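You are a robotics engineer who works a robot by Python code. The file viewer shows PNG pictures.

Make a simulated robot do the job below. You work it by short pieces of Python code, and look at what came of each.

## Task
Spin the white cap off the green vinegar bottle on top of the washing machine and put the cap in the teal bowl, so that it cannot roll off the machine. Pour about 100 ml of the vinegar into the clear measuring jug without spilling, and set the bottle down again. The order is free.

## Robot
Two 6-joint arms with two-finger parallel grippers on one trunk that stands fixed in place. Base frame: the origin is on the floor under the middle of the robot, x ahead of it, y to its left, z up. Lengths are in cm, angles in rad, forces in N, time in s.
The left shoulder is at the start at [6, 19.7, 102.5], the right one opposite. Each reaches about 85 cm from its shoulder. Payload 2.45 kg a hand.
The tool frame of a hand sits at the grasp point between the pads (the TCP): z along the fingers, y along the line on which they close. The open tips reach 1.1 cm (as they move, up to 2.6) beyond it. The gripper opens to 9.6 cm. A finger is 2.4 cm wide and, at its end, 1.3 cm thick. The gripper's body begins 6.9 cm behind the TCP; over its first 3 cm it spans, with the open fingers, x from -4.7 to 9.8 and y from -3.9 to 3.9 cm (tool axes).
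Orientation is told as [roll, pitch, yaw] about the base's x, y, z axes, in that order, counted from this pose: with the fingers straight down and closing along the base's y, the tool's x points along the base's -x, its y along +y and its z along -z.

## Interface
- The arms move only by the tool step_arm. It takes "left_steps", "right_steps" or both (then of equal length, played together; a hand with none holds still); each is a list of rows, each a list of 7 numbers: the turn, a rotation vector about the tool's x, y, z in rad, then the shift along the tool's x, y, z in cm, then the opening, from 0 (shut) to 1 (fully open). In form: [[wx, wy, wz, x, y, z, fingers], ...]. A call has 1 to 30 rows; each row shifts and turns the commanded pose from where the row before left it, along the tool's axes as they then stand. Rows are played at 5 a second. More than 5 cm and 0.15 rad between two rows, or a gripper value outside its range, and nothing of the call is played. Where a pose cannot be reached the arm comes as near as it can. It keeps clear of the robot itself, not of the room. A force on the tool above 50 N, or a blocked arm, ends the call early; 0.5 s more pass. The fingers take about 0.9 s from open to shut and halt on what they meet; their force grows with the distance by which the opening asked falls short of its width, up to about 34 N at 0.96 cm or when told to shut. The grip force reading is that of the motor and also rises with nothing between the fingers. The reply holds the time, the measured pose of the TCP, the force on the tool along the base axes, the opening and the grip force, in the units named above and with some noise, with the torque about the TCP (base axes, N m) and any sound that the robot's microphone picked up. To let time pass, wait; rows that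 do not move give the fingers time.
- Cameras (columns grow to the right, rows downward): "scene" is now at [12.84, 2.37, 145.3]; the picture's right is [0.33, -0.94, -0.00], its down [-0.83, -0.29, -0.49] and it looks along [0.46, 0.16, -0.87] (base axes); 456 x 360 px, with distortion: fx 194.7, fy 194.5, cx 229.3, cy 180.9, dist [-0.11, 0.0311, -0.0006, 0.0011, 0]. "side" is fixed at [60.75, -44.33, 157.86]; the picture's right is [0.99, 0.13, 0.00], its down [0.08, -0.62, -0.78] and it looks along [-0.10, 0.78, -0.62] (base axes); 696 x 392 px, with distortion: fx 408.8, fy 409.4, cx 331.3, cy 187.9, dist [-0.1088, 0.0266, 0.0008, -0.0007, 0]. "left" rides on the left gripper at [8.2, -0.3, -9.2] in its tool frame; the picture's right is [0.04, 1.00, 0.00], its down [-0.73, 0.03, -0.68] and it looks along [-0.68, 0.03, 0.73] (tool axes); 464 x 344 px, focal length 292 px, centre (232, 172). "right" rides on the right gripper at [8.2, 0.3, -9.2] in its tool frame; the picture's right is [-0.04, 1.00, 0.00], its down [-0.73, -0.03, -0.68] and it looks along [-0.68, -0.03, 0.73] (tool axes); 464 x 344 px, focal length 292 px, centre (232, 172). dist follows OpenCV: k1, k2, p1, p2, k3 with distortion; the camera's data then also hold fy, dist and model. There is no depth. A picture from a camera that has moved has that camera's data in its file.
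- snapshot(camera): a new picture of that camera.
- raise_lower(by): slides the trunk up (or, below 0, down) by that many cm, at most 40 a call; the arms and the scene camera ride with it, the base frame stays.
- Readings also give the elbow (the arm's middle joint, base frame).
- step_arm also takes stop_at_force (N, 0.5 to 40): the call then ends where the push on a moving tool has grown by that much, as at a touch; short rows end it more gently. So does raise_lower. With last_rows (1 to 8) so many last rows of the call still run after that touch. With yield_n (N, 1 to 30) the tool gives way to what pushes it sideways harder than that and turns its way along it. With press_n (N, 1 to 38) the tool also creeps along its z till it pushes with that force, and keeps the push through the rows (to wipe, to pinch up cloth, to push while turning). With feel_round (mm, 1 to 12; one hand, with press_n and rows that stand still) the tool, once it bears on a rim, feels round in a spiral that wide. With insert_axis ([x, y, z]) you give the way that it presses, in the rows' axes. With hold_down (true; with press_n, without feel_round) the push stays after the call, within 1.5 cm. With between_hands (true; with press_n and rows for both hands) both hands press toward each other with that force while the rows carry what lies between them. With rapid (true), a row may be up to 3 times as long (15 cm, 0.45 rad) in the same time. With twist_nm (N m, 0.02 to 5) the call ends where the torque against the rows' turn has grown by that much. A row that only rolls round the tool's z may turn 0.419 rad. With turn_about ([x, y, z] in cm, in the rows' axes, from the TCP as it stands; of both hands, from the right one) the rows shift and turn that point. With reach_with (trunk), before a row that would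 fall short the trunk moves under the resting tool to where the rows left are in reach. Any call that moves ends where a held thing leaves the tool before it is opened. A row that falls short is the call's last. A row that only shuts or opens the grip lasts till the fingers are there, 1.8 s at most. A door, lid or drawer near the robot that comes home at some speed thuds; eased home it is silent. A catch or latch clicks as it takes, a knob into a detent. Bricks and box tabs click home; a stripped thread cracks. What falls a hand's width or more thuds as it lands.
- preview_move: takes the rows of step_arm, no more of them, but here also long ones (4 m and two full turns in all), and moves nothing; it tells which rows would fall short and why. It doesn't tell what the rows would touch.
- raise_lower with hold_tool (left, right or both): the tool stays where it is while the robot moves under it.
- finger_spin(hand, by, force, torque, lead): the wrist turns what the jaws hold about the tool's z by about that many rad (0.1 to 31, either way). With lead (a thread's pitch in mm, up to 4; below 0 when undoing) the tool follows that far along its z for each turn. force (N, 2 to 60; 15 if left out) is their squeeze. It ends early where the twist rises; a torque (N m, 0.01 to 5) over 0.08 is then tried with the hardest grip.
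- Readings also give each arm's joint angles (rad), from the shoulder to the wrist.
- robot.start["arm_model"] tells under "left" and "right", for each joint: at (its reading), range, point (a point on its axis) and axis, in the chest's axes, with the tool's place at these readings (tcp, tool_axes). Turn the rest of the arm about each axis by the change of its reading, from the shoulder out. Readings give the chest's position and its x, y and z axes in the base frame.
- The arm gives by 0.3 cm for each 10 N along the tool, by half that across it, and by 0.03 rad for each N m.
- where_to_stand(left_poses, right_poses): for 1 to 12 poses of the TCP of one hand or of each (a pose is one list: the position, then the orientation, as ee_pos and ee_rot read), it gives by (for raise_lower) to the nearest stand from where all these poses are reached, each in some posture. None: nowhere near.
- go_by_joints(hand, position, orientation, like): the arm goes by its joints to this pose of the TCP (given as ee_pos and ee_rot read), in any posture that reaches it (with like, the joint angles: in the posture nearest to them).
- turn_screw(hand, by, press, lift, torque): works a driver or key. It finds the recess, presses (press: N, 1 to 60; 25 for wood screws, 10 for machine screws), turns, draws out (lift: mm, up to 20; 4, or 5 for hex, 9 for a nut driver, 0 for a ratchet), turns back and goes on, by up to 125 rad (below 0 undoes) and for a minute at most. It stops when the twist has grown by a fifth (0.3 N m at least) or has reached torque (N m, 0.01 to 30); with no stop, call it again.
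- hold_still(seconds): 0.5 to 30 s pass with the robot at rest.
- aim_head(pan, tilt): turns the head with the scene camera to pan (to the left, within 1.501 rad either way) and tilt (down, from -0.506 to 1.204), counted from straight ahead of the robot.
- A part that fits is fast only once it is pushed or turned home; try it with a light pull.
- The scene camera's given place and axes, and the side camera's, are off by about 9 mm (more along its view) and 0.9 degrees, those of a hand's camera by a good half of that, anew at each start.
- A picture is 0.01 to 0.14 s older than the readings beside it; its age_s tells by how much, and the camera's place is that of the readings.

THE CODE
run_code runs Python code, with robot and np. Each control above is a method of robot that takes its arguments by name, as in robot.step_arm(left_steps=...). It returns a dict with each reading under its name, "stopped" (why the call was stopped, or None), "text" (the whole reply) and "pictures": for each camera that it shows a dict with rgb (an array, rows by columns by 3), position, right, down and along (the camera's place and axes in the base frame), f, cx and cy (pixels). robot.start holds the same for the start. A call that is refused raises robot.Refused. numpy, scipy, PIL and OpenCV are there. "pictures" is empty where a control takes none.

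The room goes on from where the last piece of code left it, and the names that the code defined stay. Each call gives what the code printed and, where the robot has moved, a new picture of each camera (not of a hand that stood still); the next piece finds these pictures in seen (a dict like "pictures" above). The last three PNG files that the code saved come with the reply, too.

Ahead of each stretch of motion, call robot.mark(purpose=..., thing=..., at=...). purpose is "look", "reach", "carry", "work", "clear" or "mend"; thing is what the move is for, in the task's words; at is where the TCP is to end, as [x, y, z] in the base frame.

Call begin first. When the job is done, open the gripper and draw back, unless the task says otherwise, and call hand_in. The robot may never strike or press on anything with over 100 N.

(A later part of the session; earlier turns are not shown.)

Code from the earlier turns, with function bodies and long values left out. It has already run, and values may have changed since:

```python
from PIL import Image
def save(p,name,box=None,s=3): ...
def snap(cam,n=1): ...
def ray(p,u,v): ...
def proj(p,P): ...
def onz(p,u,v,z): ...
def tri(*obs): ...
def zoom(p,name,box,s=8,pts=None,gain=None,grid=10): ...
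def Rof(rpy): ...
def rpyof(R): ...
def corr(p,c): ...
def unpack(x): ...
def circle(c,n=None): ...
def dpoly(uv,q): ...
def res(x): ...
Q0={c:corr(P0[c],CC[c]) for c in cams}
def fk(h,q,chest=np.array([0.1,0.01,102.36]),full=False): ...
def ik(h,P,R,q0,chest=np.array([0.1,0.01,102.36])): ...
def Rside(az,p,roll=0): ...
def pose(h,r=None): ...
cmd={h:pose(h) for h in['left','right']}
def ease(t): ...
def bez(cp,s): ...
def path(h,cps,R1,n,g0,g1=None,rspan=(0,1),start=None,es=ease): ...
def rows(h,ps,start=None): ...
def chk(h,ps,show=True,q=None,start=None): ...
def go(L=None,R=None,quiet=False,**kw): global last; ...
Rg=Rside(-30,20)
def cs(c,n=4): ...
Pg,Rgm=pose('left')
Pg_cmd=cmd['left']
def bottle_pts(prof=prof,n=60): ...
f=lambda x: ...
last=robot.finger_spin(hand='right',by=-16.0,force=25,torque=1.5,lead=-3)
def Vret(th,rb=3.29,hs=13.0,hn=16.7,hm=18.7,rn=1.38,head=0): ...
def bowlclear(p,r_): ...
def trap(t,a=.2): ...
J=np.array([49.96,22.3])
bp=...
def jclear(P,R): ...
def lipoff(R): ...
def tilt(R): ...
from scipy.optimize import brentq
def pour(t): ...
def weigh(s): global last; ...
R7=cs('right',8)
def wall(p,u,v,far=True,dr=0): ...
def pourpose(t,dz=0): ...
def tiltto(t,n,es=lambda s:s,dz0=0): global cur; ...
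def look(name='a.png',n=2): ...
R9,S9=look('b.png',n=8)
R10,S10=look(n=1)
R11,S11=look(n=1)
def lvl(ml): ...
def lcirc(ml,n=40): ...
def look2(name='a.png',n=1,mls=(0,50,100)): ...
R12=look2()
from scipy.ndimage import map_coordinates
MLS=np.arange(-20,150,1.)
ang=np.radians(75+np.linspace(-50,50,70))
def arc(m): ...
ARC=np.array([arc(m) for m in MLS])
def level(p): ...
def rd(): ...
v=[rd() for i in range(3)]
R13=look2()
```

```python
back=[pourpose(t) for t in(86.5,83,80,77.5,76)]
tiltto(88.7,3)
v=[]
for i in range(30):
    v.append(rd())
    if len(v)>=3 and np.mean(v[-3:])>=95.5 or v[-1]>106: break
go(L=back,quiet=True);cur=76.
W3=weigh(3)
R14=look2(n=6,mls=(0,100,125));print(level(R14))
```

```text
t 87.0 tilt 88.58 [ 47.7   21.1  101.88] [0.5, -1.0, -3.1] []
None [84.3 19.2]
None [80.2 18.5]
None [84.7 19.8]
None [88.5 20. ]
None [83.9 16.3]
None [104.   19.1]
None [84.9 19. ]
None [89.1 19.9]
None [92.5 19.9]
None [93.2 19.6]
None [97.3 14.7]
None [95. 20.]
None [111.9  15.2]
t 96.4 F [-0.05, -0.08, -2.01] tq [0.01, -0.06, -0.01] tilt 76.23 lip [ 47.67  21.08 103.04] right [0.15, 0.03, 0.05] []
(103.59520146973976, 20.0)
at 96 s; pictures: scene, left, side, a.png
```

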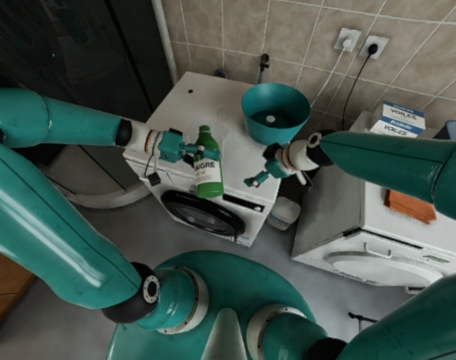

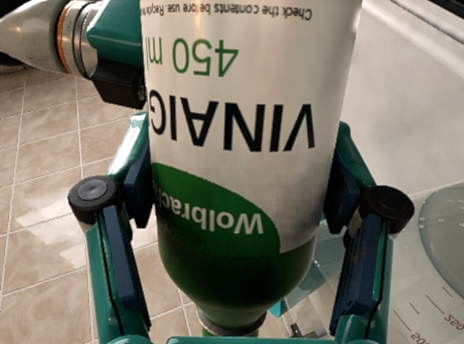

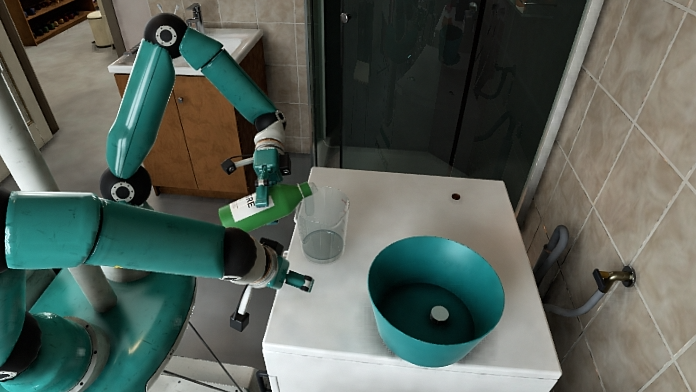

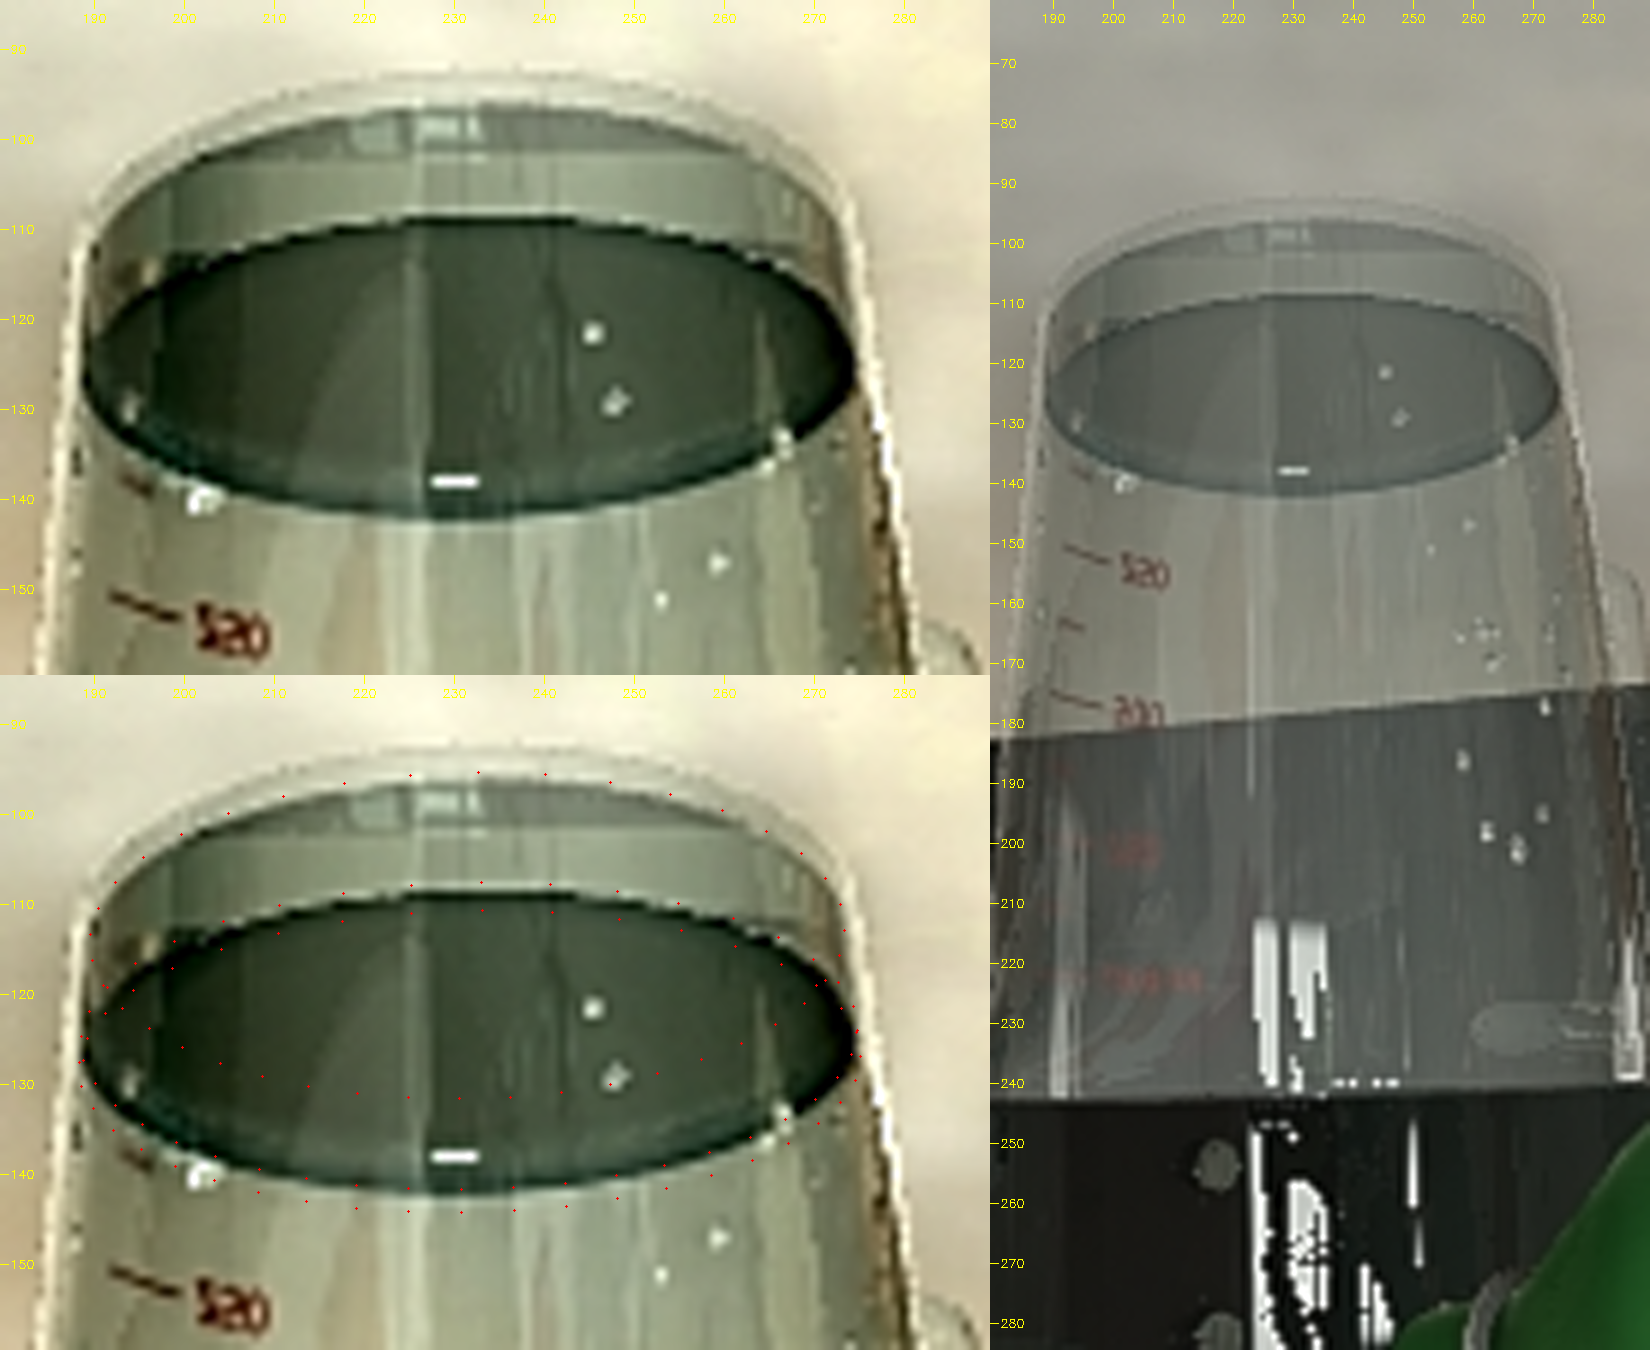

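```python
Pa,Ra=cmd['left'];ph0=brentq(lambda p:tilt(Rside(-80,20,-p))-76,5,150)
Bd=Pg_cmd[0]+[0,0,.8];n=30;pl=[]
for i in range(1,n+1):
    t=i/n;s=trap(t,.28)
    pl.append((bez([Pa,Pa+[-3.5,1,2.5],[31,30,102],[36,47,100],Bd+[0,0,5],Bd],s),Rside(-80+50*ease(np.clip((t-.3)/.62,0,1)),20,-ph0*(1-ease(min(t/.55,1)))),.5))
chk('left',pl,False)
for p,r_,_ in pl: print(p.round(1),round(tilt(r_)),round(jclear(p,r_),1),(p+bp@r_.T)[:,2].min().round(1))
print(robot.preview_move(left_steps=rows('left',pl))['text'])
```

```text
left max rot 0.13 max step 2.32
[ 39.4  17.1 102.1] 75 1.4 96.4
[ 39.3  17.1 102.2] 73 1.6 96.2
[ 39.   17.2 102.3] 70 2.0 95.8
[ 38.7  17.5 102.5] 65 2.4 95.4
[ 38.3  17.9 102.7] 60 2.7 95.0
[ 37.7  18.6 102.8] 53 2.8 94.5
[ 37.1  19.5 102.9] 47 3.0 94.0
[ 36.5  20.9 103. ] 40 3.3 93.5
[ 36.   22.7 102.9] 33 3.6 93.1
[ 35.6  24.8 102.7] 26 4.1 92.7
[ 35.4  26.9 102.5] 20 4.8 92.4
[ 35.5  29.2 102.2] 14 5.8 92.2
[ 35.8  31.5 101.9] 9 5.7 92.0
[ 36.4  33.7 101.6] 5 5.9 91.8
[ 37.2  35.8 101.3] 2 6.0 91.6
[ 38.2  37.8 100.9] 0 6.1 91.4
[ 39.4  39.5 100.6] 0 6.5 91.0
[ 40.7  41.1 100.2] 0 7.0 90.6
[42.2 42.3 99.8] 0 7.6 90.2
[43.7 43.3 99.4] 0 8.2 89.8
[45.3 44.1 98.9] 0 8.3 89.3
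[46.7 44.5 98.4] 0 8.2 88.8
[47.9 44.7 97.8] 0 8.2 88.2
[48.7 44.8 97.2] 0 8.4 87.7
[49.3 44.8 96.7] 0 8.5 87.1
[49.6 44.8 96.2] 0 8.6 86.7
[49.8 44.8 95.8] 0 8.6 86.2
[49.9 44.8 95.5] 0 8.6 85.9
[49.9 44.8 95.3] 0 8.6 85.7
[49.9 44.8 95.2] 0 8.6 85.6
every row is in reach
at 96 s; pictures: scene, side
```

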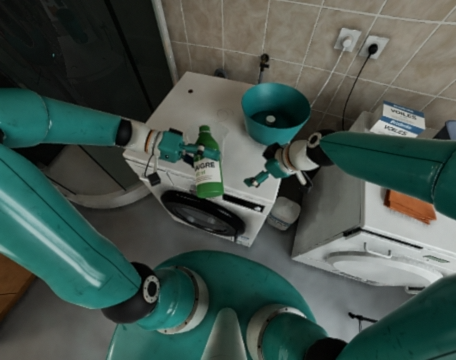

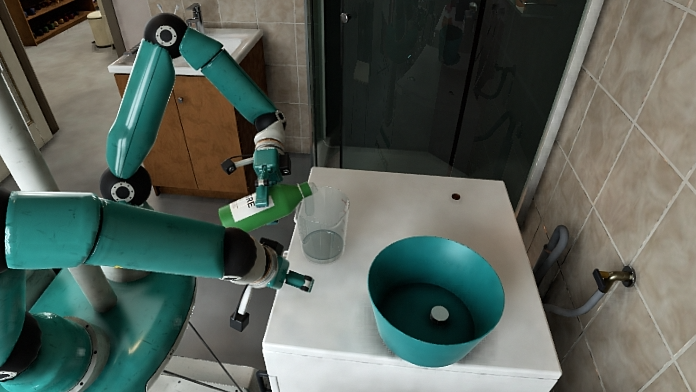

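```python
robot.mark(purpose='carry',thing='green vinegar bottle',at=Pg_cmd[0].tolist())
go(L=pl,quiet=True);print(last['left_ee_pos'],tilt(pose('left')[1]))
if not last['stopped']:
    dz=pose('left')[0][2]-Pg[2]+.08
    go(L=[(Bd-[0,0,dz*s],Rg,.5) for s in(.35,.65,.87,1,1,1,1)],stop_at_force=5)
```

```text
[49.81, 44.7, 95.35] 0.19473996482869319
left err [-0.15  0.07  0.29] [ 0.     0.001 -0.004]
stopped in row 6 (left hand): the force on the tool changed by as much as was asked; the commanded pose now lies on the row's line, as far along as the tool got time_s: 104.2
left_ee_pos: [49.75, 44.86, 94.42]
left_ee_rot: [-0.001, -1.221, -0.527]
left_wrist_force: [-0.2, 0.7, -1.1]
left_mean force: [0.69, 0.9, 2.16]
left_ft_torque: [0.02, 0.0, 0.01]
left_grip_width: 6.66
left_grip_force: 33.2
left_joint angles: [0.915, 0.476, 0.0, 1.819, 1.333, 1.051, -2.506]
left_elbow: [17.46, 42.86, 123.73]
right_ee_pos: [44.92, 4.11, 96.43]
right_ee_rot: [0.0, -0.579, 1.317]
right_wrist_force: [-0.7, -0.5, -0.1]
right_mean force: [-0.14, 0.35, 0.03]
right_ft_torque: [0.01, -0.01, 0.0]
right_grip_width: 9.53
right_grip_force: 0.2
right_joint angles: [-0.415, 0.483, 0.0, 1.995, 0.305, 0.466, -1.185]
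right_elbow: [23.32, -22.31, 131.5]
left joints allow a turn about the tool's z of: [0.349, -5.411]
trunk travel left (down, up): [-50.0, 9.0]
chest position: [0.11, 0.02, 102.35]
chest axes: [[1.0, 0.0, -0.0006], [0.0, 1.0, -0.0001], [0.0006, 0.0001, 1.0]]
head pan, tilt: [0.337, 1.063]
stopped in row 6 (left hand): the force on the tool changed by as much as was asked; the commanded pose now lies on the row's line, as far along as the tool got
at 104 s; pictures: scene, left, side
```

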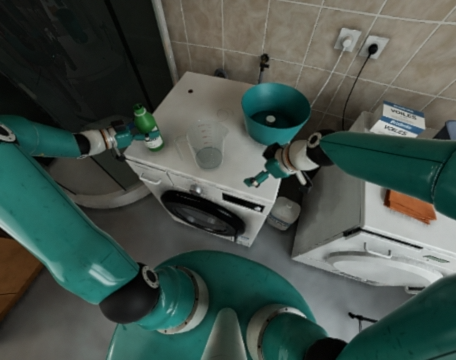

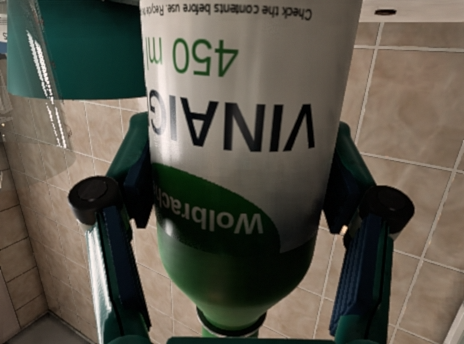

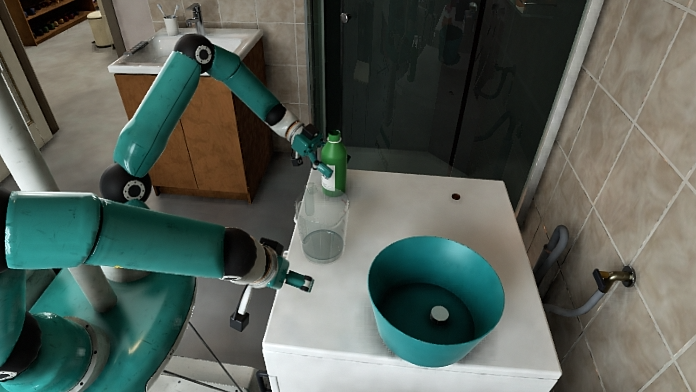

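```python
Pa,Ra=cmd['left'];Pe=Pa-14*Ra[:,2]
pl=[(Pa,Ra,g_) for g_ in(.68,.8,.95,1,1)]+path('left',[Pe],Ra,9,1)
t=robot.preview_move(left_steps=rows('left',pl))['text'];print(t)
if t.startswith('every'):
    robot.mark(purpose='clear',thing='green vinegar bottle',at=Pe.tolist())
    go(L=pl)
Sf=cs('side',6);Cf=cs('scene',6);Rf=cs('right',6);print(level(Rf))
Image.fromarray(np.hstack([zoom(Q0['side'],None,(250,115,520,380),3,grid=20),zoom(Sf,None,(250,115,520,380),3,grid=20)])).save('a.png')
Image.fromarray(np.hstack([zoom(R7,None,(120,0,360,260),3,grid=20),zoom(Rf,None,(120,0,360,260),3,grid=20)])).save('b.png')
zoom(Cf,'c.png',(90,60,320,260),5);
```

```text
every row is in reach
left err [-0.14 -0.12 -0.01] [ 0.002 -0.008  0.002]
None time_s: 108.2
left_ee_pos: [38.25, 51.37, 99.21]
left_ee_rot: [0.015, -1.227, -0.54]
left_wrist_force: [-0.5, 0.6, -0.1]
left_ft_torque: [0.0, 0.0, -0.01]
left_grip_width: 9.58
left_grip_force: 0.0
left_joint angles: [1.213, 0.339, 0.0, 1.785, 1.126, 1.335, -2.426]
left_elbow: [11.03, 42.83, 126.47]
right_ee_pos: [44.92, 4.1, 96.44]
right_ee_rot: [-0.002, -0.579, 1.317]
right_wrist_force: [0.1, 0.1, 0.3]
right_ft_torque: [0.0, 0.04, 0.04]
right_grip_width: 9.53
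right_grip_force: 0.2
right_joint angles: [-0.415, 0.483, 0.0, 1.995, 0.305, 0.466, -1.187]
right_elbow: [23.32, -22.31, 131.5]
left joints allow a turn about the tool's z of: [0.524, -5.411]
trunk travel left (down, up): [-50.0, 9.0]
chest position: [0.1, 0.01, 102.36]
chest axes: [[1.0, 0.0, -0.0005], [0.0, 1.0, 0.0], [0.0005, 0.0, 1.0]]
head pan, tilt: [0.337, 1.063]
(103.51556624352551, 20.0)
at 108 s; pictures: scene, left, side, a.png, b.png, c.png
```

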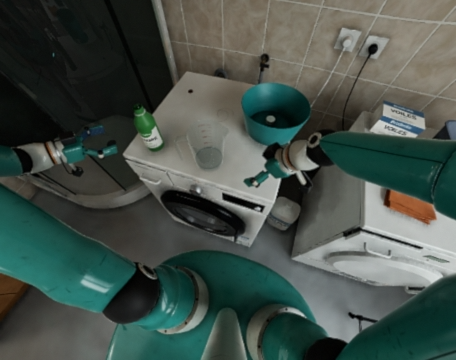

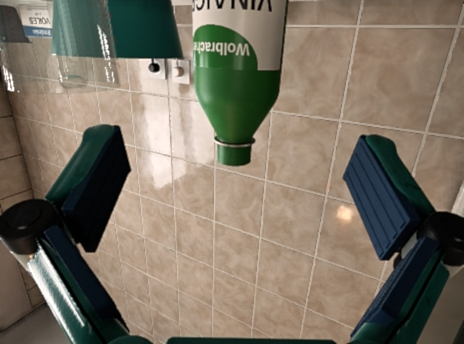

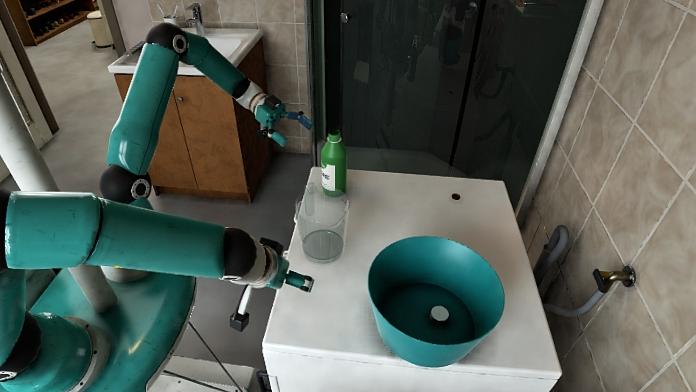

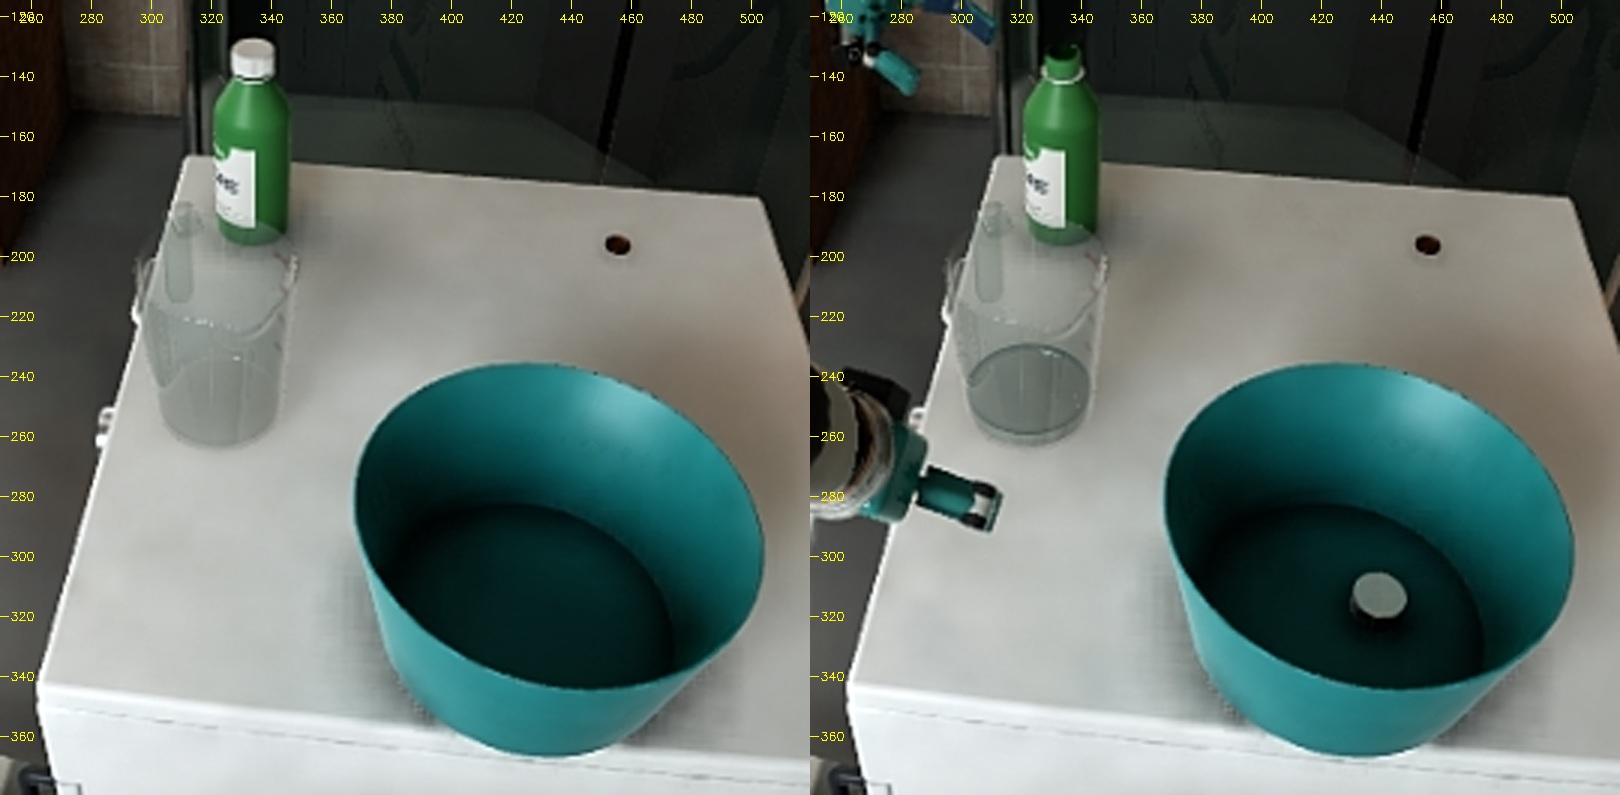

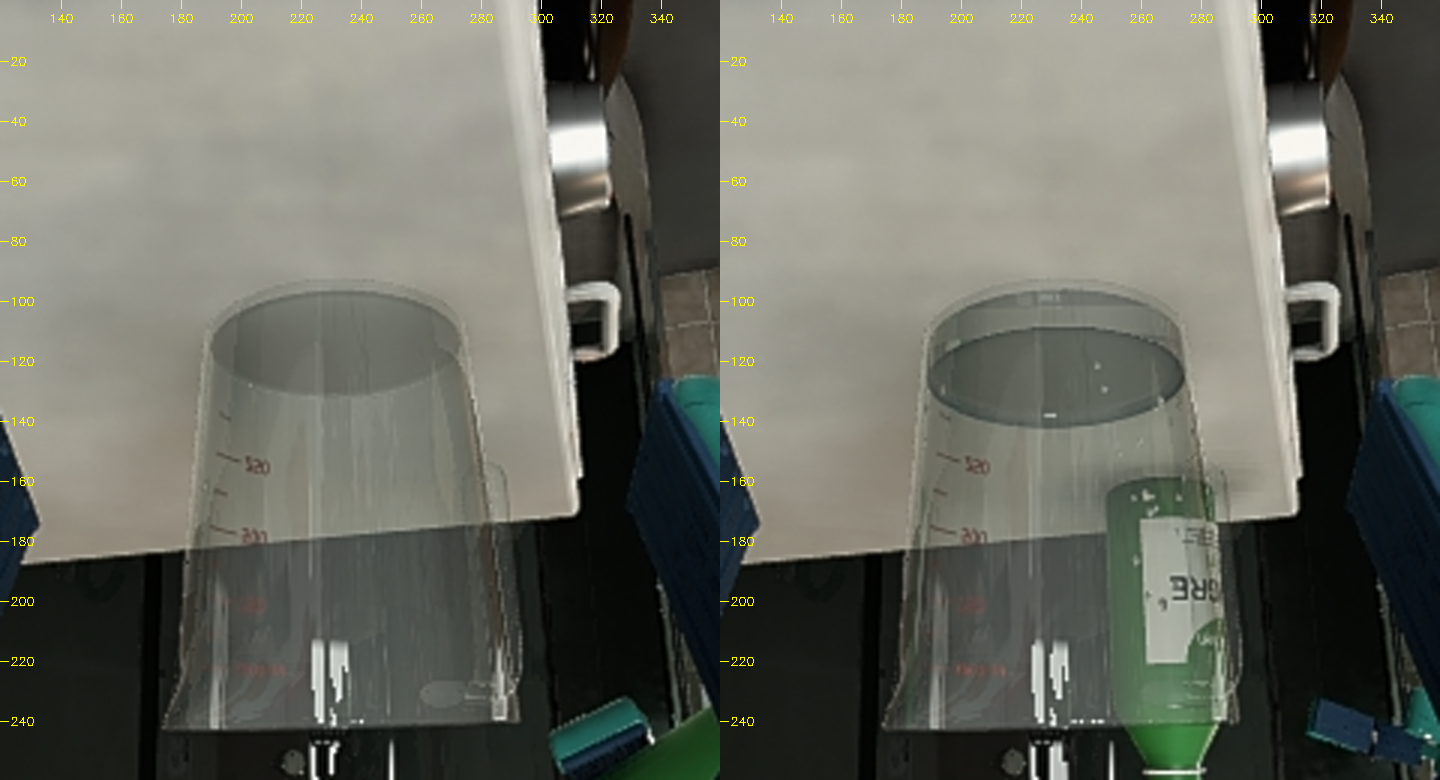

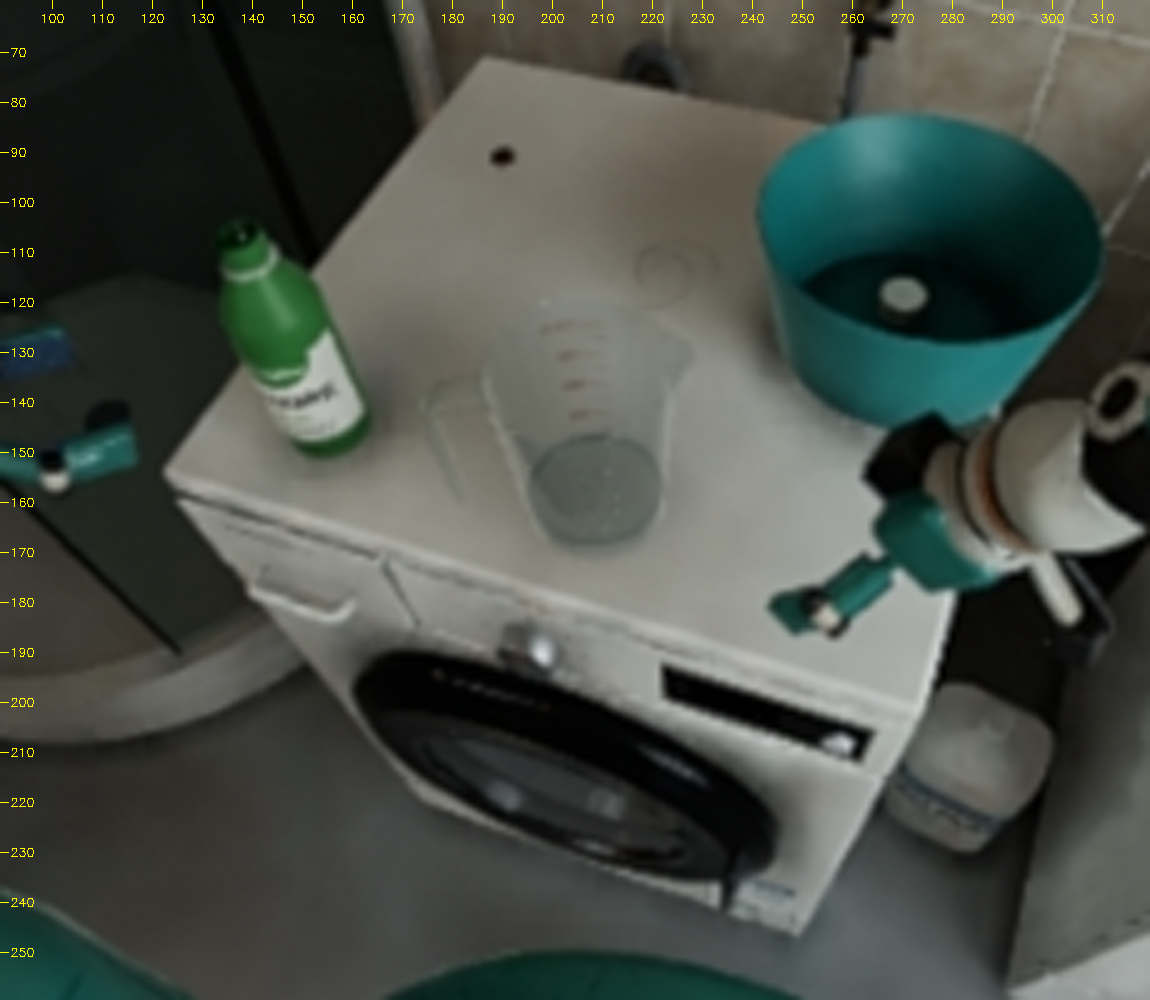

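Request:
hand_in()

```text
Handed in.
```

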